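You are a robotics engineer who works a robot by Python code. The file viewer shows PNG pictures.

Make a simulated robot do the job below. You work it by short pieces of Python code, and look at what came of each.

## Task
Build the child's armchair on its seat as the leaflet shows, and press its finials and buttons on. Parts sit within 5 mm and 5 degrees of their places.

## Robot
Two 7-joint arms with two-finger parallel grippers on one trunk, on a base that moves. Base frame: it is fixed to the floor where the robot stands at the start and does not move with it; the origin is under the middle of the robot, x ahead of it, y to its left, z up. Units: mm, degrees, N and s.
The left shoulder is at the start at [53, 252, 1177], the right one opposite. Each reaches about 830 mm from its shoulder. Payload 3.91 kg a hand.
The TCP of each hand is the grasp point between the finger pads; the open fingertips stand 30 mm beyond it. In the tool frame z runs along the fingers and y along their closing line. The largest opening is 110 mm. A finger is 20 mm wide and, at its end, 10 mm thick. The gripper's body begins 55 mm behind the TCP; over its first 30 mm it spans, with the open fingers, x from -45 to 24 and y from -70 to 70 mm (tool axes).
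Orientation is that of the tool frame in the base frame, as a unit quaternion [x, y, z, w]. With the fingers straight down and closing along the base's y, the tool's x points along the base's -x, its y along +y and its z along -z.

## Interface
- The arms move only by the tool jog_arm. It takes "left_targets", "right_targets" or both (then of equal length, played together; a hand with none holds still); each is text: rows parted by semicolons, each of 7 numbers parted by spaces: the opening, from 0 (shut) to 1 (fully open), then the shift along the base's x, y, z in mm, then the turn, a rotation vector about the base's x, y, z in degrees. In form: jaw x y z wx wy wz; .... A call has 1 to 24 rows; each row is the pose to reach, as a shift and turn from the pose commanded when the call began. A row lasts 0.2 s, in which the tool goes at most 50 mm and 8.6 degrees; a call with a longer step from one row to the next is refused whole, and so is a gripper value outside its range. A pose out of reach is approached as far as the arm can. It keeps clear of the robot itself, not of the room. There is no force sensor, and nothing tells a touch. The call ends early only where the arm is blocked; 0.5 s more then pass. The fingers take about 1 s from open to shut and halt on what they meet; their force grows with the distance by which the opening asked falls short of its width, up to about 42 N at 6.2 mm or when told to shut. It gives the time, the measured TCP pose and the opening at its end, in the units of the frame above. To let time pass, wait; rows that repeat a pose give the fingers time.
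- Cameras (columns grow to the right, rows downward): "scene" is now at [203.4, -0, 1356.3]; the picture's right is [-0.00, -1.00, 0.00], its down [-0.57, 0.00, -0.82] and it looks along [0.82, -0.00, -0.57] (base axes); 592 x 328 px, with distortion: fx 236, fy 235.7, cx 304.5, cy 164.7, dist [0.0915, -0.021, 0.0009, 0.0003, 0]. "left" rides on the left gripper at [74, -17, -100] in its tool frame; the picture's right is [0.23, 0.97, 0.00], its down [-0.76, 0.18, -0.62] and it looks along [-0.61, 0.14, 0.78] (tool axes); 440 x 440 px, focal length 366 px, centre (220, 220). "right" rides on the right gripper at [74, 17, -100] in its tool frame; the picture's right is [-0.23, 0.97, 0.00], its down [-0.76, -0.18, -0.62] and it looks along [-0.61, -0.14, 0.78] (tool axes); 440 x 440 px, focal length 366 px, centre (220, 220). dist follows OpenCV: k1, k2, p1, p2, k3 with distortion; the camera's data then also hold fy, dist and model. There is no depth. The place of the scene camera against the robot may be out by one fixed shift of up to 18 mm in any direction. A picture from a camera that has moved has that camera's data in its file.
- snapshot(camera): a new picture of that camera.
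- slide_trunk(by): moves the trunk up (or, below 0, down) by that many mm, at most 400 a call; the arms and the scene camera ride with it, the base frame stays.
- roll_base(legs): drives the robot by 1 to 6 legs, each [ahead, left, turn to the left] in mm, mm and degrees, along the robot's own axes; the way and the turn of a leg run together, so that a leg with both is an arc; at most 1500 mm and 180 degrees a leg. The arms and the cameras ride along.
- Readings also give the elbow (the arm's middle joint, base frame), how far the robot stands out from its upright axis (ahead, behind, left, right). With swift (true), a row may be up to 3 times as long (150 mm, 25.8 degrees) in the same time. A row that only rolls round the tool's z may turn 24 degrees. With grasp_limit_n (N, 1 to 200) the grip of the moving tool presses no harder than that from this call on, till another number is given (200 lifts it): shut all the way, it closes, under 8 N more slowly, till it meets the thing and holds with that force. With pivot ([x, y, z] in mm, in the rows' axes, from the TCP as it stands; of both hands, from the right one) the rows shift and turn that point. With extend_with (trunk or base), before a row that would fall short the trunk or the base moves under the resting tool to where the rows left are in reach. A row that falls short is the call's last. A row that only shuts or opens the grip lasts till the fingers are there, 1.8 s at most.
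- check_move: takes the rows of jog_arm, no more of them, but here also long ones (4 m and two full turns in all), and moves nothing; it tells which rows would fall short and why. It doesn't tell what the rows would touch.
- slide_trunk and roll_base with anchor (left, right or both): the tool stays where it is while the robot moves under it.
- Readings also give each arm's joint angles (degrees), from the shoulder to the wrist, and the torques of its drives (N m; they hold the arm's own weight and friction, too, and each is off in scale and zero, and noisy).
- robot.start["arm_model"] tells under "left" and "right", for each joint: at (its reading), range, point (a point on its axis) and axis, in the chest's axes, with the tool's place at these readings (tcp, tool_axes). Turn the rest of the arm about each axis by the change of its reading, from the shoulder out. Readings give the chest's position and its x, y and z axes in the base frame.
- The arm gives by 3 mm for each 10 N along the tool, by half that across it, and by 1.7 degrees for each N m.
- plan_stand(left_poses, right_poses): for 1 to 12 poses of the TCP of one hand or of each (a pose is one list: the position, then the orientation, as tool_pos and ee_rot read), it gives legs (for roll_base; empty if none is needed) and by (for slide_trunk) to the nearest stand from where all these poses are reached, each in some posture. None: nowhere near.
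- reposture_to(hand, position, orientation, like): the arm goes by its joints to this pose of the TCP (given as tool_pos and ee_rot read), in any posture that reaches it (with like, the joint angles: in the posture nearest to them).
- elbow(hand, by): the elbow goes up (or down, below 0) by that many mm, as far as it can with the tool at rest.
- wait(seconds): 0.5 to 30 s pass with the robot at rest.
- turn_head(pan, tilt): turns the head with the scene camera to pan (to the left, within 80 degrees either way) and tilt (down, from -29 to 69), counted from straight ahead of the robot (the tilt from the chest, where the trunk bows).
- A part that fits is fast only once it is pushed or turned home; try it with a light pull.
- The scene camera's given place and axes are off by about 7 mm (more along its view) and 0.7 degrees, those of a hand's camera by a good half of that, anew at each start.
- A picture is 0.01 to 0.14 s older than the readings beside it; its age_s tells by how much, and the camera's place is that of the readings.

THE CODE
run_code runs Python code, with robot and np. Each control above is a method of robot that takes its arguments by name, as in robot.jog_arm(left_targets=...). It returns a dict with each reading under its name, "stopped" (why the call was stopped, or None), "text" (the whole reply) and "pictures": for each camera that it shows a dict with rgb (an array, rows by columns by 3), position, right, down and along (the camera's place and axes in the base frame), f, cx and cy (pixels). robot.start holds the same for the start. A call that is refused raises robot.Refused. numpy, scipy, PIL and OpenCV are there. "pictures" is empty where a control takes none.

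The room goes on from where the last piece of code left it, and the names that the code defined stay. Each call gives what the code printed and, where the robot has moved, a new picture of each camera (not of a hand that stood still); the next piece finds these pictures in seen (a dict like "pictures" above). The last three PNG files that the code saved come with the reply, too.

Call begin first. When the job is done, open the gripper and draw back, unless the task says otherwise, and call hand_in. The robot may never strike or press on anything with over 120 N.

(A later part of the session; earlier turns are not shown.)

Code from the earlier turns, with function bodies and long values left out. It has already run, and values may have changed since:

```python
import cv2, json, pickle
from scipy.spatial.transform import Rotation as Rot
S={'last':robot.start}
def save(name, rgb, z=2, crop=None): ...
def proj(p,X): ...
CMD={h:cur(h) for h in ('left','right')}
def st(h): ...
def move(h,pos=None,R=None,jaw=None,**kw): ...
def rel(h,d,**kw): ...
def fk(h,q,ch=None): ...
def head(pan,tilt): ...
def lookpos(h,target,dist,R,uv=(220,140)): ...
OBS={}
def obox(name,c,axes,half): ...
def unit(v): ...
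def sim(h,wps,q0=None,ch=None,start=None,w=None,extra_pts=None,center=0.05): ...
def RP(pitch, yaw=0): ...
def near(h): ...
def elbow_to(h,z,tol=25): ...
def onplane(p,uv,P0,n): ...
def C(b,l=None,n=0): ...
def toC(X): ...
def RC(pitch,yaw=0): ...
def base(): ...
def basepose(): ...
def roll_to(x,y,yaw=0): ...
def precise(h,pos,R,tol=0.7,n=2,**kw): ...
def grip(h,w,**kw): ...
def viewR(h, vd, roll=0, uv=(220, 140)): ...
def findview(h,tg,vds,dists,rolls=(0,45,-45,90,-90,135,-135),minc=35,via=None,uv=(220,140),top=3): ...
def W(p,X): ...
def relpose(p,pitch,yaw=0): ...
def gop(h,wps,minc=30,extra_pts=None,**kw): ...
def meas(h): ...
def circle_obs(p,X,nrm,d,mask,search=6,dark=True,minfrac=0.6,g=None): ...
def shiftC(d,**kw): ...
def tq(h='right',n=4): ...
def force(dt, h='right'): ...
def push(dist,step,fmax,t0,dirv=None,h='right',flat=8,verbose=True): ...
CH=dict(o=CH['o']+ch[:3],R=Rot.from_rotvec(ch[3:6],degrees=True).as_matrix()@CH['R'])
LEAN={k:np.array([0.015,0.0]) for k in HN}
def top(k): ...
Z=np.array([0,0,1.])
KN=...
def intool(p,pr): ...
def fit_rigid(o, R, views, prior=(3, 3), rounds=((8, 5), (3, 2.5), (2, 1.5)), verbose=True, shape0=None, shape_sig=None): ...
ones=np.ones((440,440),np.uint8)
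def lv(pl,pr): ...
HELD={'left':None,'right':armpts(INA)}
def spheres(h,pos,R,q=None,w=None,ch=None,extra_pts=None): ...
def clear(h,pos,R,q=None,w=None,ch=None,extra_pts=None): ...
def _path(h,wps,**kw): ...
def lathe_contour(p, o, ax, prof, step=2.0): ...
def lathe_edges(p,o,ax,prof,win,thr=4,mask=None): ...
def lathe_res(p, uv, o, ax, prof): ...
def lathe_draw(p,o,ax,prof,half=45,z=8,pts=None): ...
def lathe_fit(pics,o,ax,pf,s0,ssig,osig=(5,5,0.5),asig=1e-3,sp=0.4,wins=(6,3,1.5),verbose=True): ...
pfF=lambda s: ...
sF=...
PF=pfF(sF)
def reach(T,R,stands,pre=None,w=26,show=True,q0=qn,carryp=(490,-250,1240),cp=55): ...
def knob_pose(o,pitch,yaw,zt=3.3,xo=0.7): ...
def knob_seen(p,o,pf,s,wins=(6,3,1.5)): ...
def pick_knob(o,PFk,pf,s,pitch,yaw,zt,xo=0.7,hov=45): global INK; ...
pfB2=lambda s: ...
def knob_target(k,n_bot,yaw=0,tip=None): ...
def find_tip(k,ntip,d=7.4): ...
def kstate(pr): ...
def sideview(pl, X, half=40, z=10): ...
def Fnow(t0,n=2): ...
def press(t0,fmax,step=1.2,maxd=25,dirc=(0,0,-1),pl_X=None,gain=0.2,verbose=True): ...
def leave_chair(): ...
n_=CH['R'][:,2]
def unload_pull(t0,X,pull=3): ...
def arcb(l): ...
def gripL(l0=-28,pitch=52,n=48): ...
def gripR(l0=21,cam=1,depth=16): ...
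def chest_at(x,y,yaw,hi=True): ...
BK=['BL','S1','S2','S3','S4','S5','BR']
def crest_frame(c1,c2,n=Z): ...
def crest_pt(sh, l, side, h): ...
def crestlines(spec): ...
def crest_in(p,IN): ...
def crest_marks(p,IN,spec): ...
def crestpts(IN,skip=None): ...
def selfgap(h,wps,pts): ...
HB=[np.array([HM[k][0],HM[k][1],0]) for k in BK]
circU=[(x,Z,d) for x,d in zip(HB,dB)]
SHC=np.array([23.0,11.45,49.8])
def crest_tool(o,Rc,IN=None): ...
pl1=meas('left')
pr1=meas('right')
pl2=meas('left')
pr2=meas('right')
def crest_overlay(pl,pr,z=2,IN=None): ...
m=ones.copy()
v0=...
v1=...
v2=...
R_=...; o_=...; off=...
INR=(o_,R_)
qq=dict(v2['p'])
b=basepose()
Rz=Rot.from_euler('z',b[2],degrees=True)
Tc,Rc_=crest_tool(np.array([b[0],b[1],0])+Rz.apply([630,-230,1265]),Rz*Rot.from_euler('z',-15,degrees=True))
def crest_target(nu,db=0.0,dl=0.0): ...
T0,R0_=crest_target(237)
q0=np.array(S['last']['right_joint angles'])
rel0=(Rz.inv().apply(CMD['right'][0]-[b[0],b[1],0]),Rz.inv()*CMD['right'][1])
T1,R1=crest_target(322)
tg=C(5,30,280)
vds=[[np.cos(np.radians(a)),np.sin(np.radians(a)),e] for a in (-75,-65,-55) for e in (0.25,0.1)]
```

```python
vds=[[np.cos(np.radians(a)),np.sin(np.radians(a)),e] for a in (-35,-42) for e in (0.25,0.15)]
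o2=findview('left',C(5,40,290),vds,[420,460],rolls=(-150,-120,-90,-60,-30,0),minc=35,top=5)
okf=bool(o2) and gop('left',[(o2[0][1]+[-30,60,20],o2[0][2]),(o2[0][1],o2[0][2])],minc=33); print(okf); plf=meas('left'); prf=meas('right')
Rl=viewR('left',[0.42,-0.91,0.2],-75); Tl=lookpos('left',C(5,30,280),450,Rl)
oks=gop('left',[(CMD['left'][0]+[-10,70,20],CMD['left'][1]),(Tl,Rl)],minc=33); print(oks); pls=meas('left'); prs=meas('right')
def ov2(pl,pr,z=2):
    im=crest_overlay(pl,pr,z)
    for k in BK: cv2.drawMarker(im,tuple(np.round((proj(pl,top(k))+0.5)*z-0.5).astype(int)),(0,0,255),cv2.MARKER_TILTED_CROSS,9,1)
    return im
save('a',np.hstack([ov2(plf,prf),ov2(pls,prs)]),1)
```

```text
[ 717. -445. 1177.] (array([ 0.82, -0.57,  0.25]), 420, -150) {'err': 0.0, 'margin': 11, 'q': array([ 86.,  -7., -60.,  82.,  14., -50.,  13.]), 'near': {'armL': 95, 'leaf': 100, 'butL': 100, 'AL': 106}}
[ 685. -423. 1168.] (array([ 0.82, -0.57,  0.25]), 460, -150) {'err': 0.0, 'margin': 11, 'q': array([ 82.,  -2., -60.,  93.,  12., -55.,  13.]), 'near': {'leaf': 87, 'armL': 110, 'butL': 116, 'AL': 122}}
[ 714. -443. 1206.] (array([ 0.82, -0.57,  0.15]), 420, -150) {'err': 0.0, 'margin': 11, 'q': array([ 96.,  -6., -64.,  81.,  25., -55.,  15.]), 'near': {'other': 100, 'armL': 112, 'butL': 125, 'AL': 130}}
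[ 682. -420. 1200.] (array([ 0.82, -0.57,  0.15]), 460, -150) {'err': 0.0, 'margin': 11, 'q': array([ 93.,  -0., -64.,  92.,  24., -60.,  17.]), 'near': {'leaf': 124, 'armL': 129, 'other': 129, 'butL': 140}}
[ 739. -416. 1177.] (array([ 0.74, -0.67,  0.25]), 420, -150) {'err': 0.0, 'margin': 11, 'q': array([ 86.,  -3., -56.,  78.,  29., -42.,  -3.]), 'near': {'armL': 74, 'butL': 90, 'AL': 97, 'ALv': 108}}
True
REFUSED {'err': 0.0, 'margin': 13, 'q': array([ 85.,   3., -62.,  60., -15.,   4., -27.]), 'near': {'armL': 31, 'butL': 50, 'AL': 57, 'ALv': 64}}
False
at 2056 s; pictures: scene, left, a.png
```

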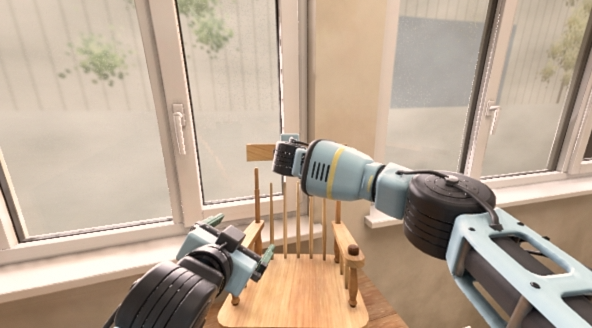

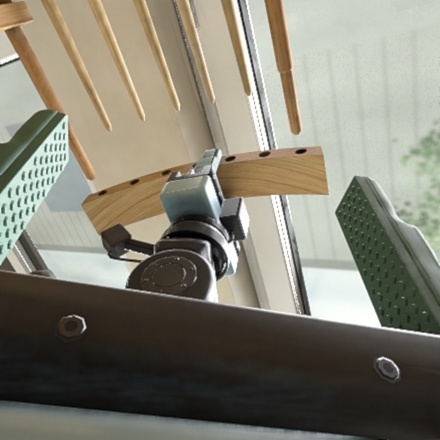

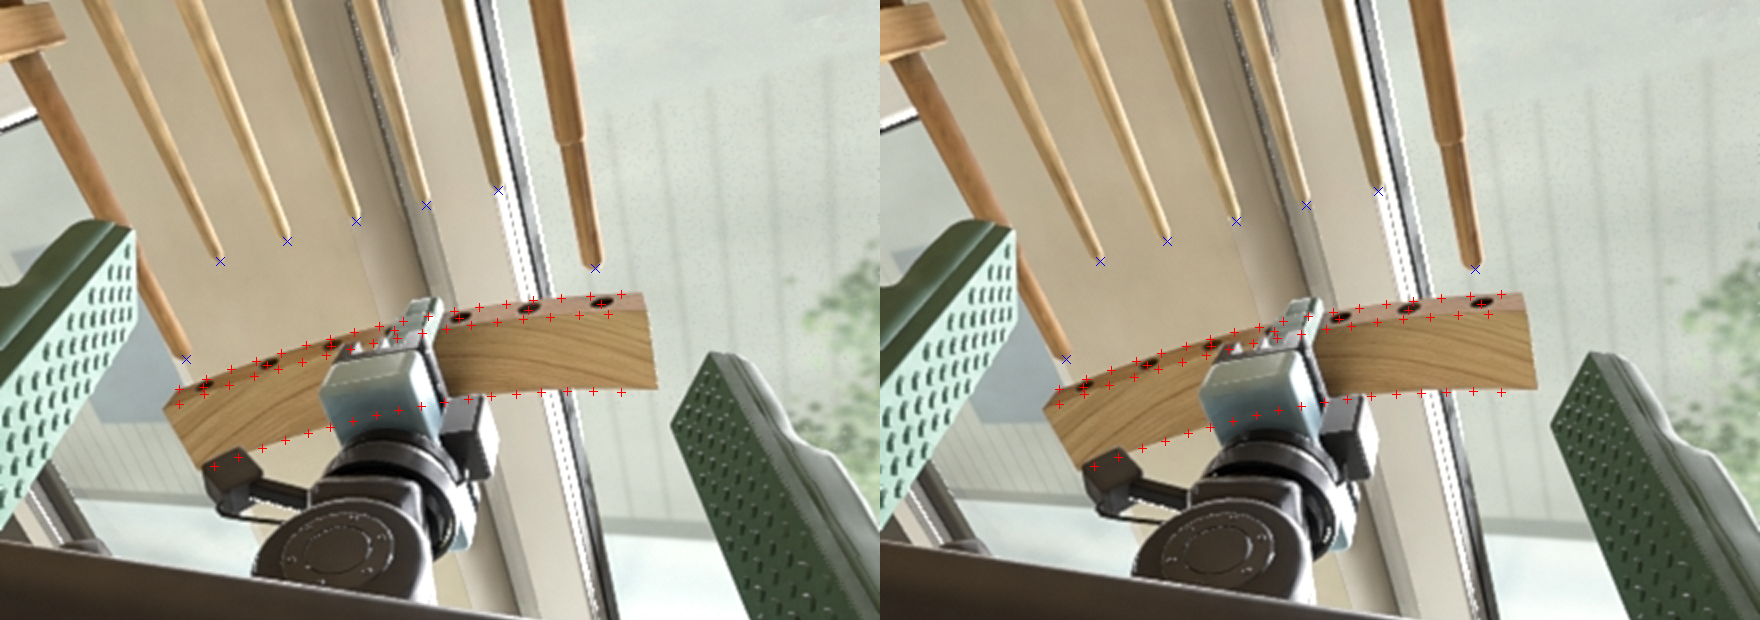

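```python
def crest_goto(nu,pr=None,db=0,dl=0):
    pr=pr or meas('right'); T,R=crest_target(nu,db,dl); return move('right',CMD['right'][0]+T-pr['Tm'],R*pr['R'].inv()*CMD['right'][1],quiet=True,step=10)
def cstate(pr):
    o,Rc=crest_in(pr,INR); return [np.round(toC(o+Rc.apply(HB[i])),1) for i in (0,6)],np.degrees((Rc.apply(Z)@CH['R'])[:2])
crest_goto(306); prf=meas('right'); plf=meas('left'); print(cstate(prf),toC(top('BL')),toC(top('BR')))
imf=np.hstack([sideview(plf,top(k),24,16) for k in ('BL','BR')])
Rl=viewR('left',[0.42,-0.91,0.15],-110); Tl=lookpos('left',C(5,30,280),450,Rl)
oks=gop('left',[(CMD['left'][0]+[-20,100,40],CMD['left'][1]),(Tl+[0,30,20],Rl),(Tl,Rl)],minc=35); print(oks); pls=meas('left'); prs=meas('right')
save('a',np.vstack([imf,np.hstack([sideview(pls,top(k),24,16) for k in ('BL','BR')])]),1)
```

```text
([array([  2.3, 124.6, 305.8]), array([   3.6, -125.7,  305.7])], array([ 0.72, -0.01])) [  2.49 126.17 301.99] [   3.86 -125.56  301.98]
True
at 2062 s; pictures: scene, right, left, a.png
```

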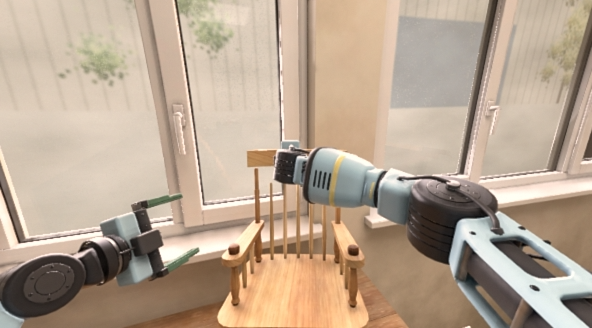

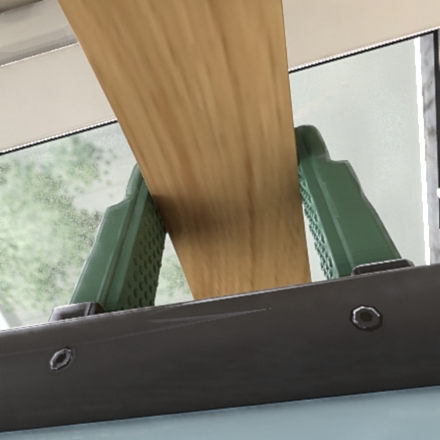

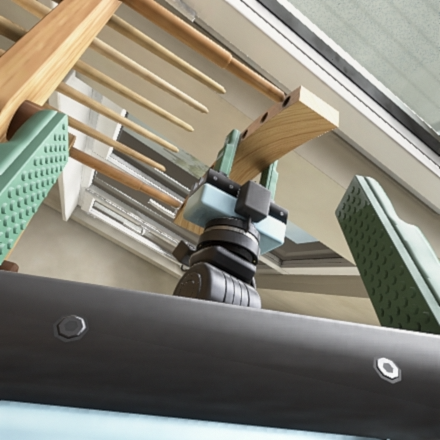

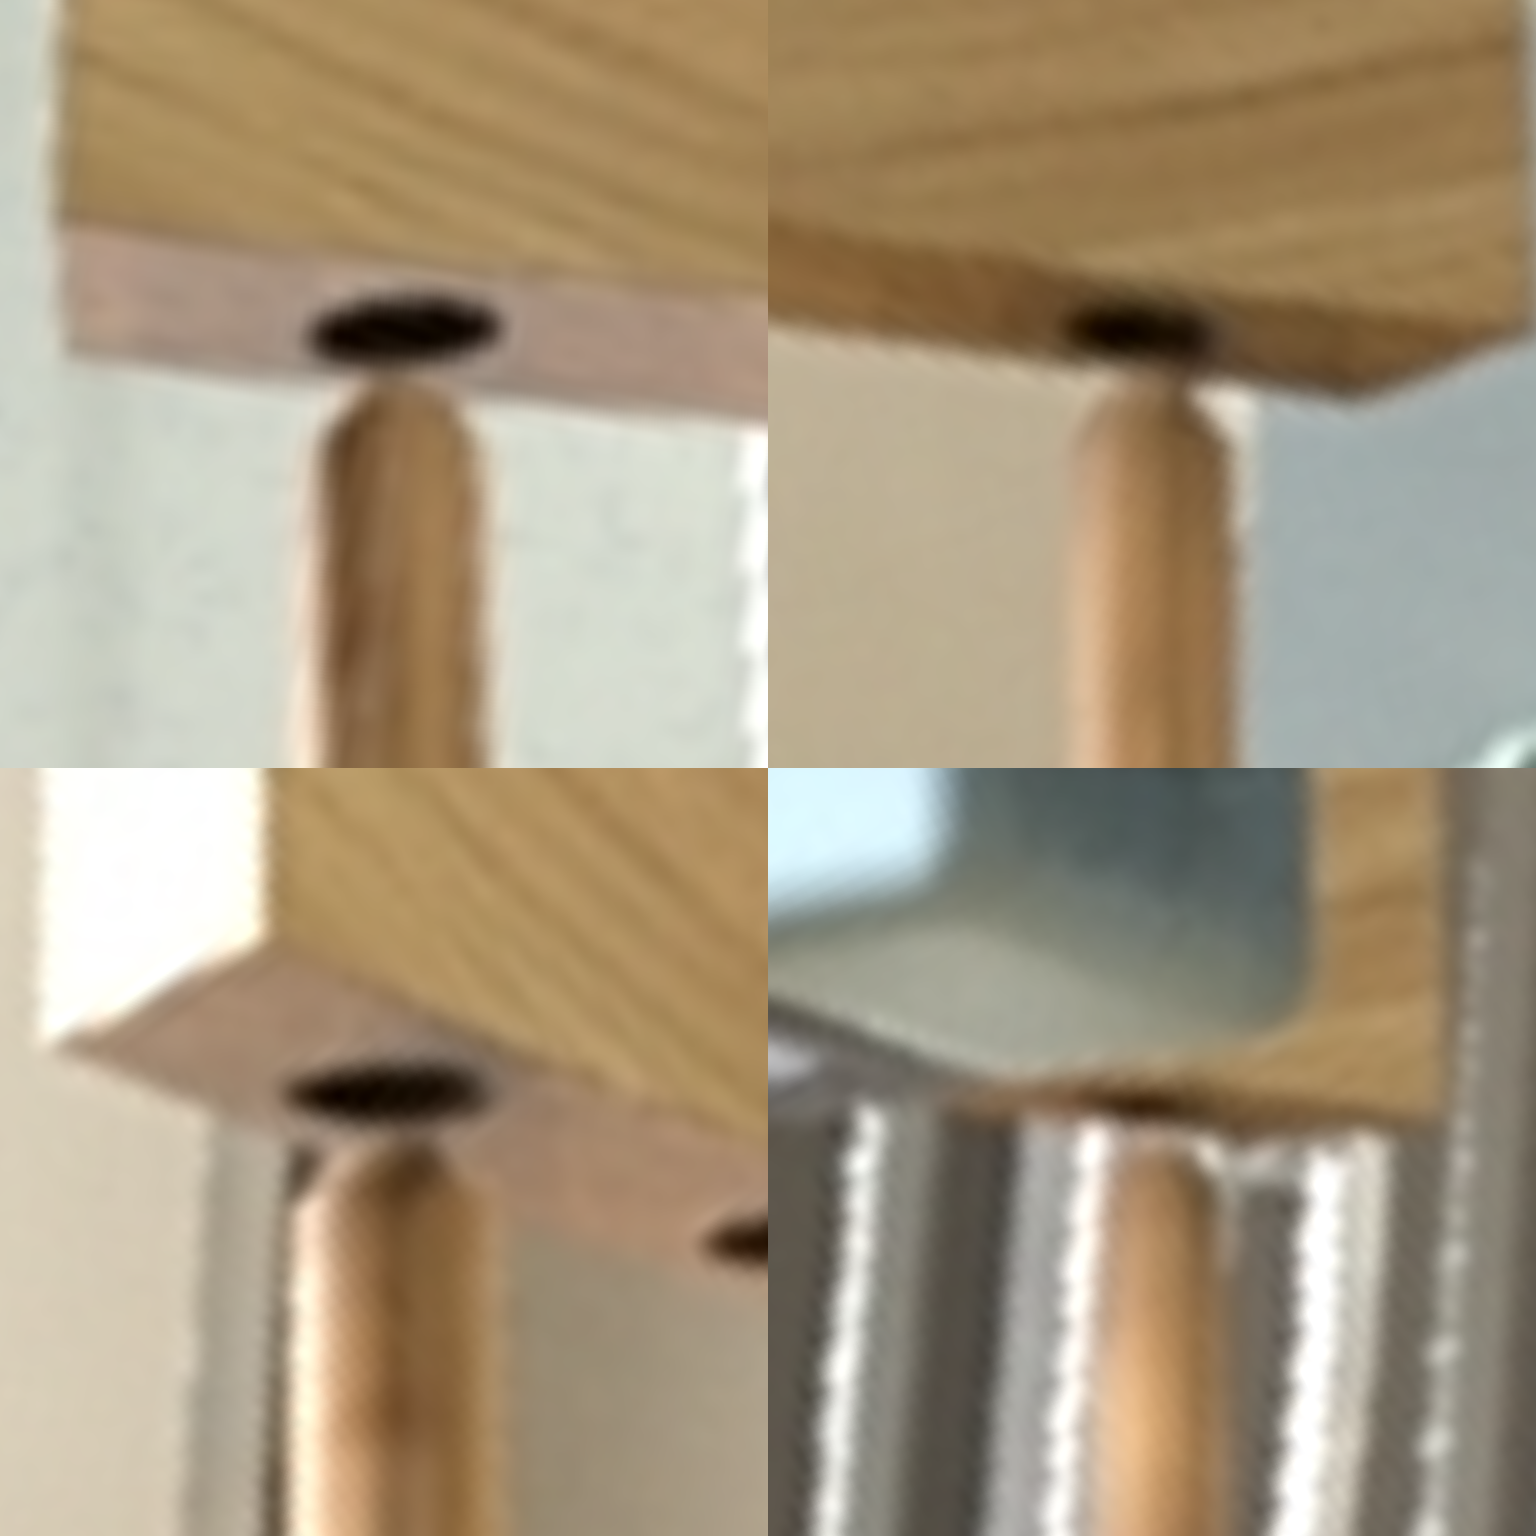

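```python
lean=(LEAN['BL']+LEAN['BR'])/2; cdir=-unit(CH['R']@[lean[0],0,1])
t0=tq(n=4); d,F=push(16,1,3,t0,dirv=cdir,flat=3)
if d>=16: d2,F=push(28,2,3,t0,dirv=cdir,flat=3)
prs=meas('right'); pls=meas('left'); print(cstate(prs)); save('a',sideview(pls,C(10,60,265),80,6),1)
```

```text
(1, [0.1, -0.2, -0.1], 0.1)
(2, [0.1, -0.0, -0.2], -0.7)
(3, [0.3, 0.4, 0.1], 0.2)
(4, [-0.0, -0.4, 0.1], -0.8)
(5, [-0.0, 0.5, 0.1], -1.8)
(6, [-0.6, -0.2, -0.0], -0.8)
(7, [-0.6, -0.2, -0.1], -0.8)
(8, [0.3, 0.1, 0.0], 0.2)
(9, [-0.5, -0.3, -0.1], -0.8)
(10, [-0.9, -0.3, -0.1], -1.1)
(11, [1.4, 0.7, 0.1], -0.9)
(12, [0.2, 0.0, -0.0], -0.4)
(13, [-0.6, -0.1, -0.0], -1.1)
(14, [1.0, 0.3, -0.0], -0.1)
(15, [1.0, 0.9, -0.1], -0.5)
(16, [1.4, 0.9, -0.1], -0.1)
(2, [0.5, -0.0, 0.0], -0.5)
(4, [0.3, 0.7, -0.1], -1.8)
(6, [1.5, 0.8, -0.1], -1.1)
(8, [1.0, 1.0, -0.0], -1.6)
(10, [1.5, 0.9, 0.0], -0.4)
(12, [1.0, 0.8, 0.0], -0.6)
(14, [1.2, 0.9, 0.0], -1.3)
(16, [1.5, 0.8, -0.0], -1.1)
(18, [0.8, 0.8, -0.0], -1.5)
(20, [1.3, 0.7, 0.1], 0.6)
(22, [1.8, 1.1, -0.1], -1.7)
(24, [1.1, 1.0, -0.3], -1.3)
(26, [1.3, 1.0, -0.1], 0.2)
(28, [1.7, 1.3, -0.2], -0.9)
([array([  2.6, 124.3, 261.7]), array([   3.7, -126. ,  261.5])], array([ 0.78, -0.06]))
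at 2097 s; pictures: scene, right, a.png
```

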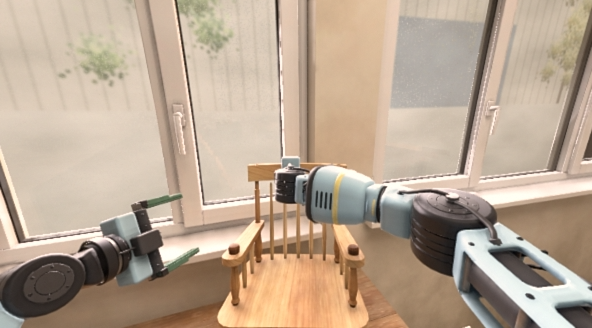

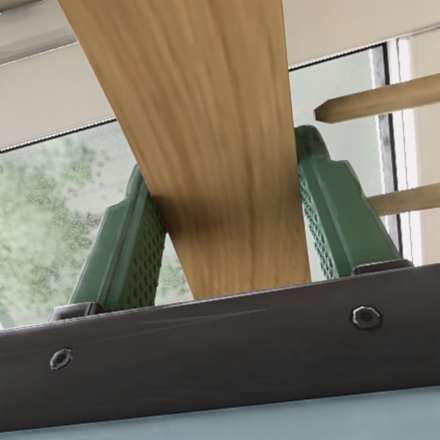

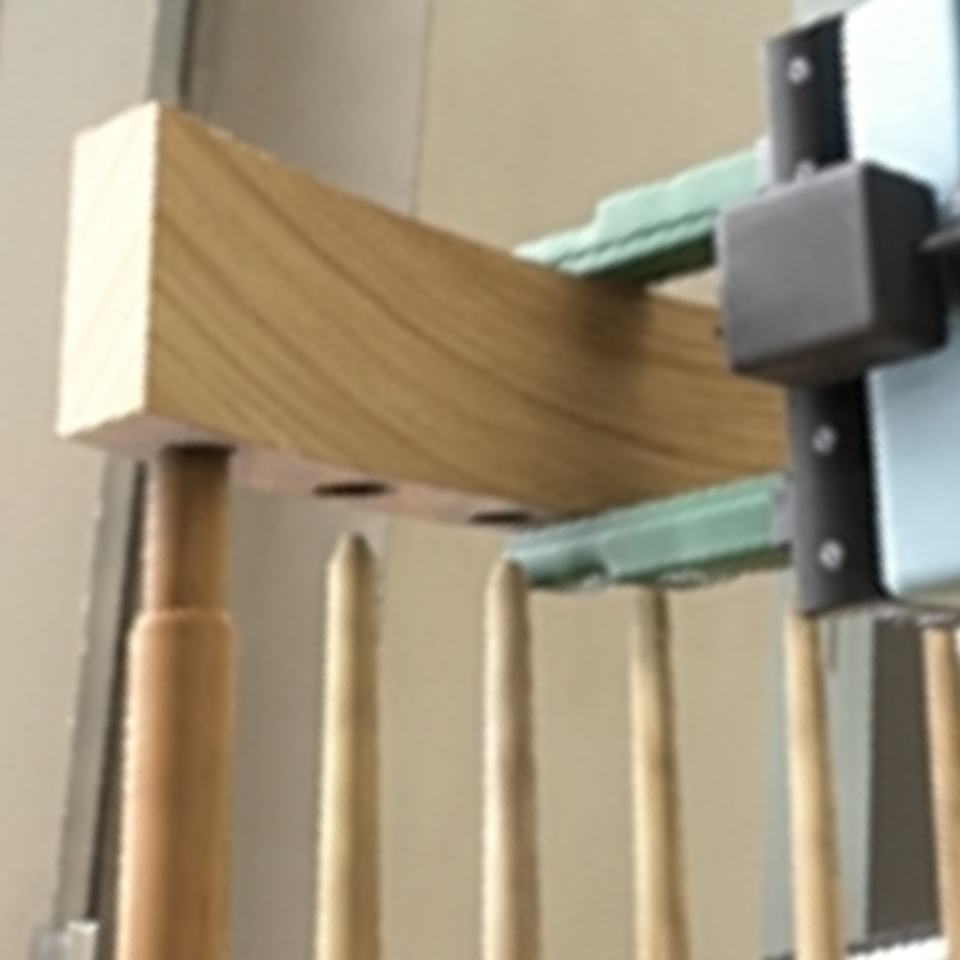

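```python
t0=tq(n=4); d,F=push(32,1,4,t0,dirv=cdir,flat=3.5)
prs=meas('right'); pls=meas('left'); print(cstate(prs)); save('a',sideview(pls,C(10,60,255),80,6),1)
```

```text
(1, [-1.1, -0.2, 0.0], -0.5)
(2, [-0.5, -0.4, 0.1], -0.7)
(3, [0.3, -0.0, 0.2], -0.8)
(4, [-0.7, -0.0, 0.1], -0.5)
(5, [1.7, 0.3, 0.1], -1.5)
(6, [0.5, 0.2, 0.0], -0.5)
(7, [1.1, 0.2, 0.1], -0.8)
(8, [-0.1, -0.3, -0.1], -1.5)
(9, [-1.1, -0.7, 0.1], 0.1)
(10, [-0.1, 0.1, 0.1], 0.4)
(11, [-0.2, 0.1, -0.1], 0.0)
(12, [1.2, 0.6, 0.3], -0.9)
(13, [-0.4, -0.0, 0.1], -0.3)
(14, [0.7, 0.7, 0.0], -0.7)
(15, [-0.5, -0.1, -0.2], -0.6)
(16, [0.6, 0.4, -0.1], -0.3)
(17, [0.6, 0.5, -0.1], -0.9)
(18, [0.9, 0.5, 0.1], -0.5)
(19, [-0.6, 0.0, -0.2], -0.6)
(20, [0.6, 0.5, 0.0], -0.1)
(21, [1.2, 1.0, -0.0], -1.4)
(22, [-0.3, 0.0, 0.1], -0.9)
(23, [0.6, 0.7, 0.1], -1.9)
(24, [0.2, 0.6, 0.1], -1.2)
(25, [1.3, 1.2, 0.1], -0.5)
(26, [1.1, 0.4, 0.1], -1.3)
(27, [0.6, 0.6, 1.6], 0.4)
(28, [0.2, 0.7, 3.9], 1.3)
(29, [1.2, 1.3, 5.4], 0.3)
([array([  3.6, 124.2, 235.5]), array([   4.7, -126.1,  235.4])], array([ 0.58, -0.03]))
at 2129 s; pictures: scene, right, a.png
```

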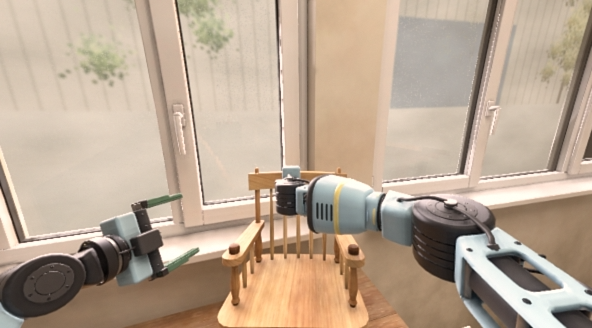

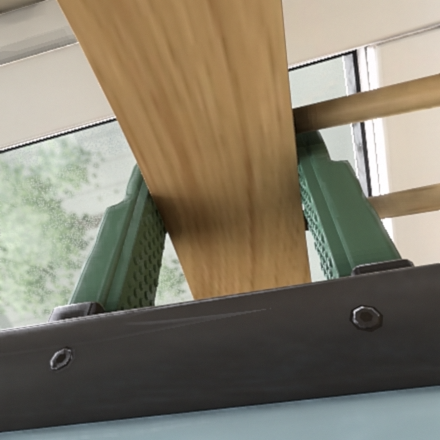

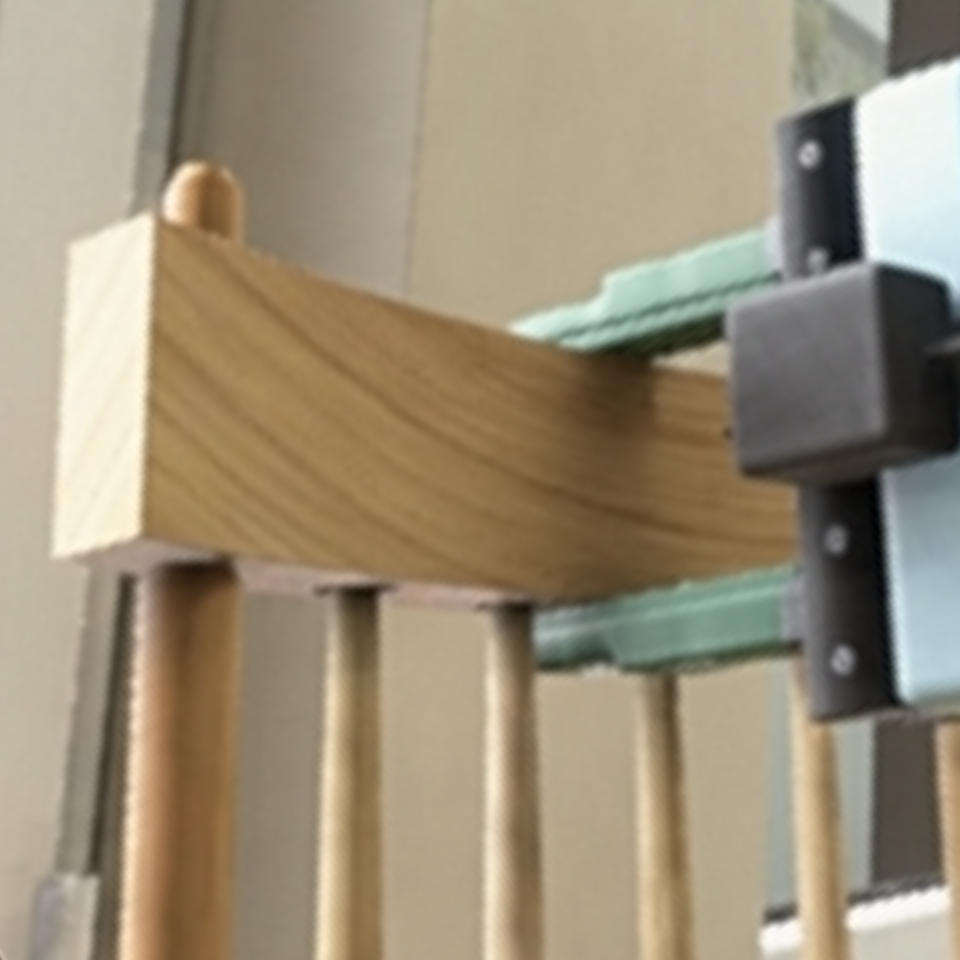

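```python
shiftC([-0.5,0.3,1.8],step=3); print(Fnow(t0)); print(grip('right',66)); HELD['right']=None
zt=CMD['right'][1].apply([0,0,1]); rel('right',-zt*45,step=8,quiet=True); rel('right',-zt*70+[0,0,25],step=20,quiet=True)
for i,(la,lb) in enumerate(zip(np.linspace(-147,147,7)[:-1],np.linspace(-147,147,7)[1:])):
    A,B=C(arcb(la)+4,la,261),C(arcb(lb)+4,lb,261); a=unit(B-A); obox('crest%d'%i,(A+B)/2,[a,np.cross(n_,a),n_],[np.linalg.norm(B-A)/2,12.5,25])
pls=meas('left'); prs=meas('right'); save('a',sideview(pls,C(10,20,245),100,5),1); print(near('right'))
```

```text
[0.46 0.8  3.96]
65.6
{'crest3': 93, 'crest2': 94, 'crest4': 96}
at 2136 s; pictures: scene, right, a.png
```

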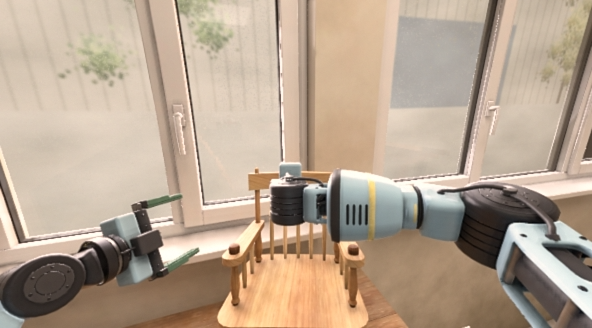

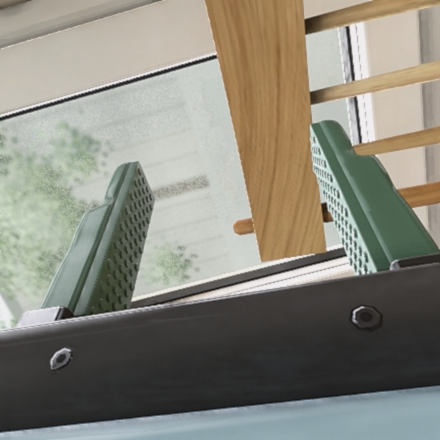

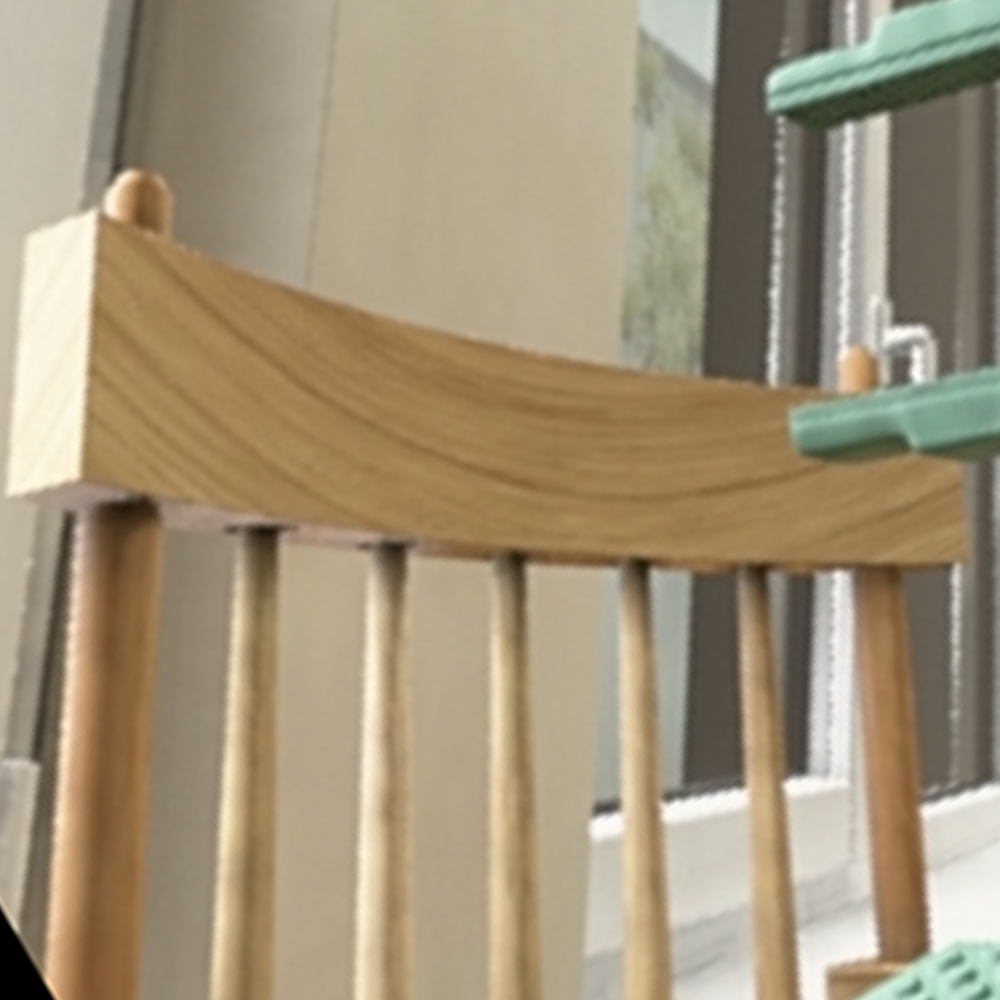

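```python
qn=np.array([122,52,-72,112,80,-97,-120.])
for k,ys,hs in (('BL',(-250,-330),(20,30,40)),('BR',(-450,-530),(5,15,25))):
  for pitch in (40,50,60):
    for yw in (10,25):
        R=RC(pitch,yw); T=C(k,330)+CH['R']@[4,0,0]-R.apply([0,0,20]); print(k,pitch,yw,np.round(T))
        reach(T,R,[(104,y,a) for y in ys for a in hs],show=1,q0=qn)
```

```text
BL 40 10 [ 985. -528. 1281.]
   ((104, -330, 30), {'err': 0.0, 'margin': 23, 'q': array([ 129.,   43.,  -84.,   37.,   59.,  -76., -146.]), 'near': {'BL': 19, 'crest5': 29, 'crest4': 34, 'crest3': 65}, 'elb': array([ 583., -582., 1302.])})
BL 40 25 [ 985. -532. 1281.]
   ((104, -330, 40), {'err': 0.0, 'margin': 14, 'q': array([ 128.,   68.,  -75.,   56.,   62.,  -79., -158.]), 'near': {'BL': 17, 'crest5': 28, 'crest4': 34, 'crest3': 65}, 'elb': array([ 598., -633., 1265.])})
BL 50 10 [ 988. -528. 1283.]
   ((104, -330, 40), {'err': 0.0, 'margin': 18, 'q': array([ 134.,   54.,  -83.,   34.,   59.,  -87., -153.]), 'near': {'BL': 19, 'crest5': 30, 'crest4': 35, 'crest3': 65}, 'elb': array([ 611., -562., 1305.])})
BL 50 25 [ 988. -532. 1283.]
   ((104, -330, 40), {'err': 0.0, 'margin': 4, 'q': array([ 134.,   57.,  -79.,   35.,   66.,  -85., -168.]), 'near': {'BL': 18, 'crest5': 29, 'crest4': 35, 'crest3': 65}, 'elb': array([ 608., -579., 1300.])})
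BL 60 10 [ 991. -529. 1285.]
   ((104, -330, 20), {'err': 89.3, 'margin': 10, 'q': array([ 129.,   25.,  -88.,   19.,   74.,  -89., -156.]), 'near': {'BL': 20, 'crest5': 30, 'crest4': 35, 'wall': 48}, 'elb': array([ 546., -558., 1318.])})
BL 60 25 [ 991. -532. 1285.]
   ((104, -250, 20), {'err': 101.1, 'margin': 0, 'q': array([ 131.,   25.,  -85.,    2.,   80.,  -86., -172.]), 'near': {'BL': 19, 'crest5': 30, 'crest4': 35, 'wall': 43}, 'elb': array([ 541., -480., 1329.])})
BR 40 10 [ 888. -758. 1281.]
   ((104, -530, 5), {'err': 0.0, 'margin': 24, 'q': array([ 127.,   17.,  -85.,   35.,   67.,  -73., -144.]), 'near': {'BR': 19, 'crest0': 27, 'crest1': 35, 'crest2': 66}, 'elb': array([ 483., -819., 1313.])})
BR 40 25 [ 888. -762. 1281.]
   ((104, -530, 25), {'err': 0.0, 'margin': 23, 'q': array([ 127.,   61.,  -79.,   74.,   68.,  -80., -146.]), 'near': {'BR': 17, 'crest0': 26, 'crest1': 36, 'crest2': 68}, 'elb': array([ 526., -917., 1271.])})
BR 50 10 [ 891. -759. 1283.]
   ((104, -530, 15), {'err': 0.0, 'margin': 23, 'q': array([ 130.,   31.,  -87.,   40.,   72.,  -85., -145.]), 'near': {'BR': 20, 'crest0': 26, 'crest1': 35, 'crest2': 67}, 'elb': array([ 518., -831., 1318.])})
BR 50 25 [ 891. -762. 1283.]
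   ((104, -530, 25), {'err': 0.0, 'margin': 19, 'q': array([ 130.,   55.,  -82.,   60.,   74.,  -87., -153.]), 'near': {'BR': 17, 'crest0': 27, 'crest1': 36, 'crest2': 67}, 'elb': array([ 538., -888., 1289.])})
BR 60 10 [ 894. -760. 1285.]
   ((104, -530, 25), {'err': 0.0, 'margin': 18, 'q': array([ 134.,   42.,  -89.,   40.,   75.,  -96., -148.]), 'near': {'BR': 19, 'crest0': 28, 'crest1': 36, 'crest2': 64}, 'elb': array([ 553., -820., 1322.])})
BR 60 25 [ 894. -762. 1285.]
   ((104, -530, 25), {'err': 0.0, 'margin': 9, 'q': array([ 133.,   46.,  -85.,   41.,   79.,  -94., -163.]), 'near': {'BR': 17, 'crest0': 27, 'crest1': 37, 'crest2': 66}, 'elb': array([ 549., -842., 1314.])})
at 2136 s; pictures: none, as the robot has not moved
```

```python
print(gop('left',[(CMD['left'][0]+[-70,110,20],CMD['left'][1]),relpose([450,290,1170],45)],minc=40))
w=[(CMD['right'][0]+[-110,45,30],CMD['right'][1]),relpose([520,-250,1250],40)]; print(sim('right',w)); ok=gop('right',w,minc=30); st('right'); print(S['last']['right_elbow'])
def fin_pose(o,pitch,yaw,hg=17.7,e=10): R=RP(pitch,yaw); return o+[0,0,hg]-R.apply([0,0,30-e]),R
if ok:
    roll_to(100,480,0); roll_to(-40,480,0); head(-20,45); grip('right',46)
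    OBS.pop('fin1',None); T,R=fin_pose(KN['fin1'],40,0); w=[(T+[-10,0,170],R),(T+[0,0,50],R)]; print(sim('right',w+[(T,R)]))
```

```text
True
{'err': 0.0, 'margin': 14, 'q': array([ 127.,   56.,  -80.,  121.,   67.,  -85., -116.]), 'near': {'butL': 113, 'armL': 117, 'AL': 119, 'crest3': 119}}
right pos [ 661.4 -508.3 1248.2] cmd [ 660.51 -505.97 1250.  ] angerr [ 0.14 -0.28  0.04] w 65.6 q [148.5, 56.2, -108.1, 121.5, 71.2, -71.1, -110.6]
[415.4, -832.7, 1340.5]
base [104.0, 486.0, -0.5] None []
base [-40.3, 481.8, -0.2] None []
{'err': 0.0, 'margin': 10, 'q': array([ 66.,  49., -93., 109.,  -5., -61., -85.]), 'near': {'tray': 7, 'table': 13, 'fin2': 302, 'rackb': 383}}
at 2156 s; pictures: scene, right, left
```

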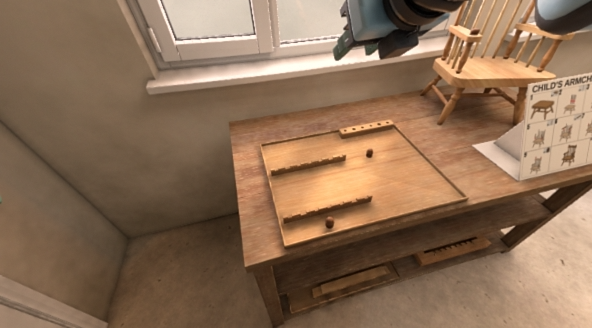

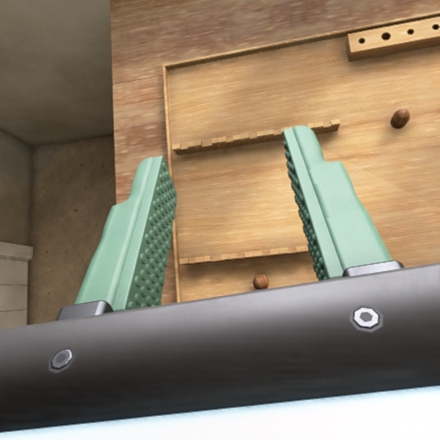

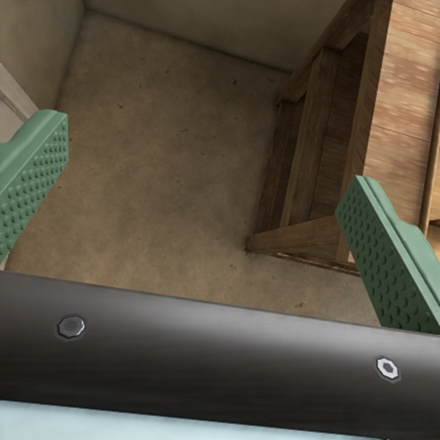

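```python
if gop('right',w,minc=15,step=35):
    p=precise('right',T+[0,0,50],R); o2,E=knob_seen(p,KN['fin1'],pfF,sF,wins=(8,4,2,1.5)); save('a',lathe_draw(p,o2,Z,PF,45,8,E),1); st('right')
```

```text
o [457.48 248.1  766.31] ax [0. 0. 1.] shape [12.02  4.96  8.21 10.46 17.73 12.96 30.5   7.97 34.51  2.26] n [73] mad 0.38 sd [0.04 0.04 0.02 0.   0.  ] off [[0.0, 0.0, -0.0]]
right pos [441.5 247.5 848. ] cmd [440.97 247.41 847.65] angerr [-0.14 -0.09 -0.46] w 46.1 q [95.9, 46.6, -123.6, 117.3, 2.2, -64.7, -68.5]
at 2162 s; pictures: scene, right, a.png
```

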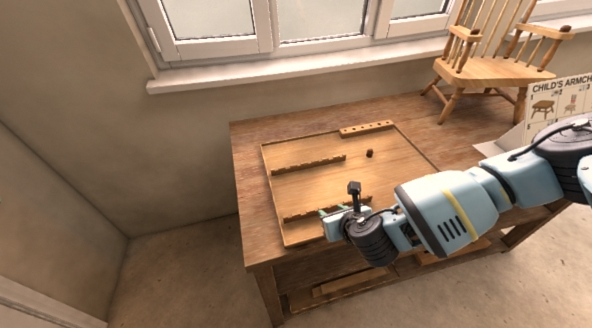

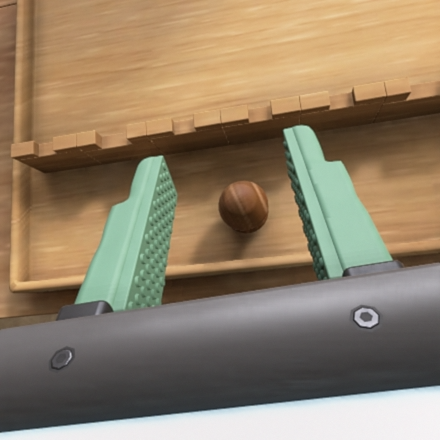

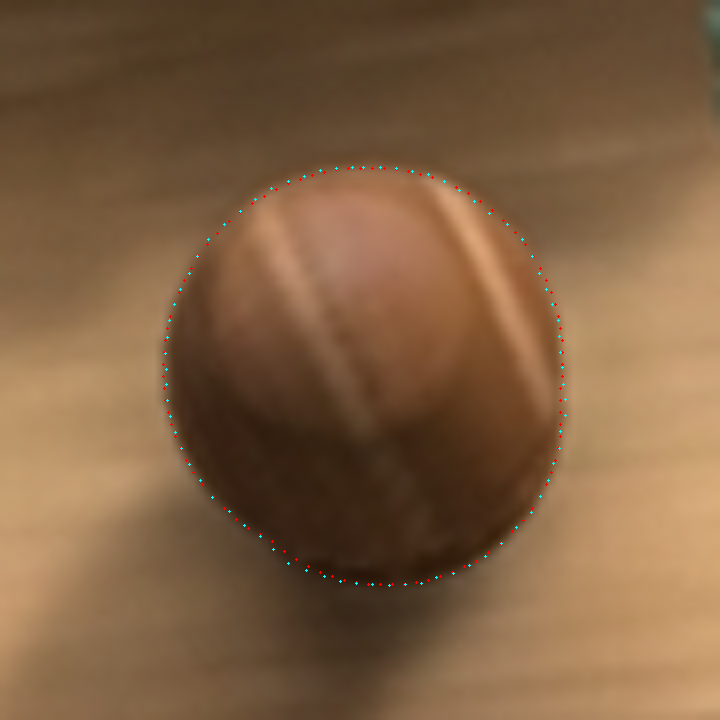

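```python
def pick_fin(o,pitch,yaw):
    global INK
    T,R=fin_pose(o,pitch,yaw); p=meas('right')
    move('right',CMD['right'][0]+T+[0,0,8]-p['Tm'],R*p['R'].inv()*CMD['right'][1],step=10,quiet=True); p=meas('right'); t0=tq(n=2)
    o3,E=knob_seen(p,o,pfF,sF,wins=(4,2,1.5)); T,R=fin_pose(o3,pitch,yaw)
    e=T+[0,0,8]-p['Tm']; print('err',e); rel('right',e*[1,1,0.6]+[0,0,-8],step=4,quiet=True); p=meas('right'); print('F',force(tq(n=2)-t0),'T err',p['Tm']-T)
    w=grip('right',0); pg=meas('right'); print('width',w)
    INK=dict(o=pg['R'].inv().apply(o3-pg['Tm']),a=pg['R'].inv().apply(Z)); INK['o'][1]=0.0
    rel('right',[0,0,10],step=4,quiet=True); rel('right',[0,0,60],step=15,quiet=True); p2=meas('right'); print('width',p2['w'],INK)
    save('a',np.hstack([lathe_draw(q,W(q,INK['o']),q['R'].apply(INK['a']),PF,60,6) for q in (pg,p2)]),1)
    HELD['right']=np.array([[*(INK['o']+INK['a']*h),14] for h in (10,24)])
pick_fin(o2,40,0)
```

```text
o [458.18 248.78 766.31] ax [0. 0. 1.] shape [12.02  4.96  8.21 10.46 17.73 12.98 30.51  7.97 34.51  2.26] n [92] mad 0.46 sd [0.04 0.03 0.02 0.   0.  ] off [[-0.0, -0.0, -0.0]]
err [-0.16  0.06 -0.6 ]
F [0.07 0.05 0.19] T err [-1.57 -0.15  0.08]
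width 24.1
width 24.1 {'o': array([-12.72,   0.  ,  32.17]), 'a': array([ 0.76, -0.  , -0.64])}
at 2172 s; pictures: scene, right, a.png
```

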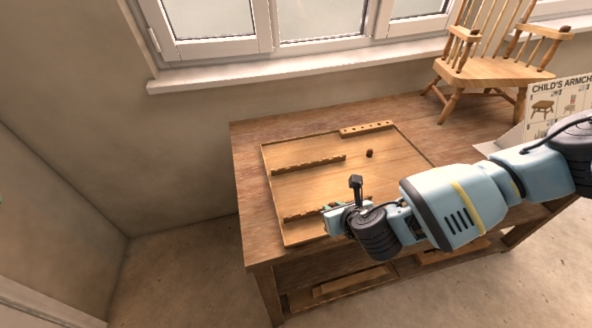

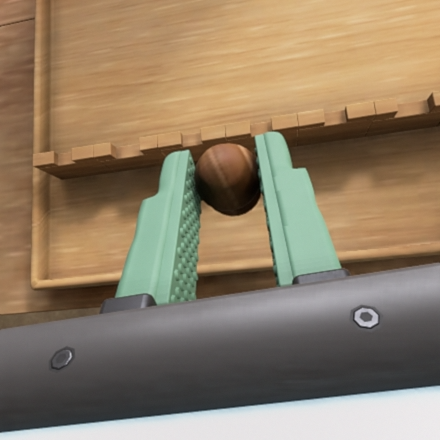

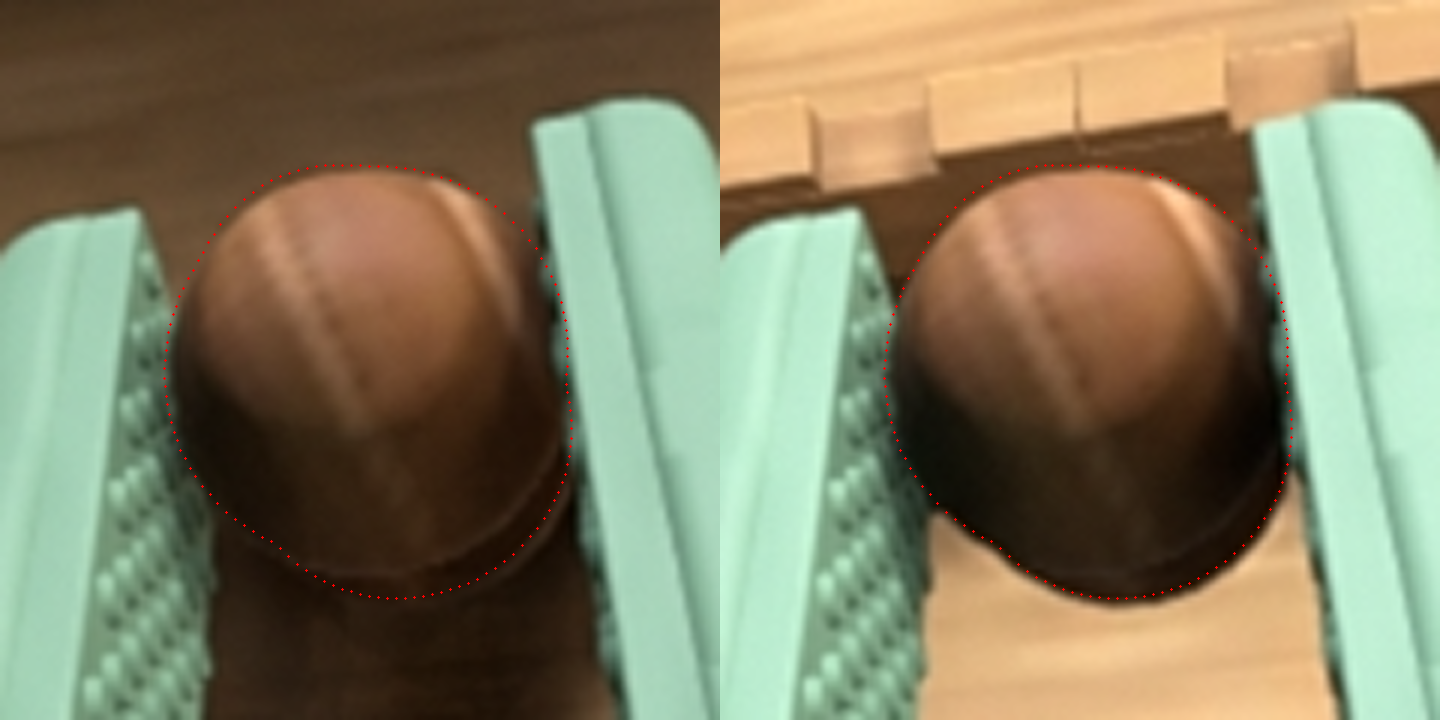

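```python
print(gop('right',[(CMD['right'][0]+[0,0,100],CMD['right'][1]),relpose([560,-180,1170],40)],minc=25))
def fin_inhand():
    global INK
    pr=meas('right'); tg=W(pr,INK['o']+INK['a']*12); pics=[]; q=intool(pr,pr); pics.append(q)
    for vd in ([0.45,-0.85,0.05],[0.1,-0.7,0.7]):
        vd=Rot.from_euler('z',basepose()[2],degrees=True).apply(vd)
        o1=findview('left',tg,[vd],[250,280],rolls=(-120,-100,-140,-80),minc=35,top=1)
        if o1 and gop('left',[(o1[0][1],o1[0][2])],minc=33):
            pl=meas('left'); pr=meas('right'); pics.append(intool(pl,pr))
    return pics
fp=fin_inhand()
save('a',np.hstack([lathe_draw(q,INK['o'],INK['a'],PF,40,10) for q in fp[1:]]),1)
```

```text
True
[ 467.  410. 1168.] (array([ 0.45, -0.85,  0.05]), 250, -140) {'err': 0.0, 'margin': 8, 'q': array([ 87.,  21., -63., 114.,  39., -57.,  -1.]), 'near': {'other': 44, 'lwall': 104, 'tray': 340, 'table': 343}}
[ 511.  405. 1078.] (array([ 0.1, -0.7,  0.7]), 250, -140) {'err': 0.0, 'margin': 31, 'q': array([ 80.,  22., -85.,  83.,  49.,  29., -15.]), 'near': {'other': 51, 'table': 178, 'tray': 181, 'lwall': 286}}
at 2182 s; pictures: scene, right, left, a.png
```

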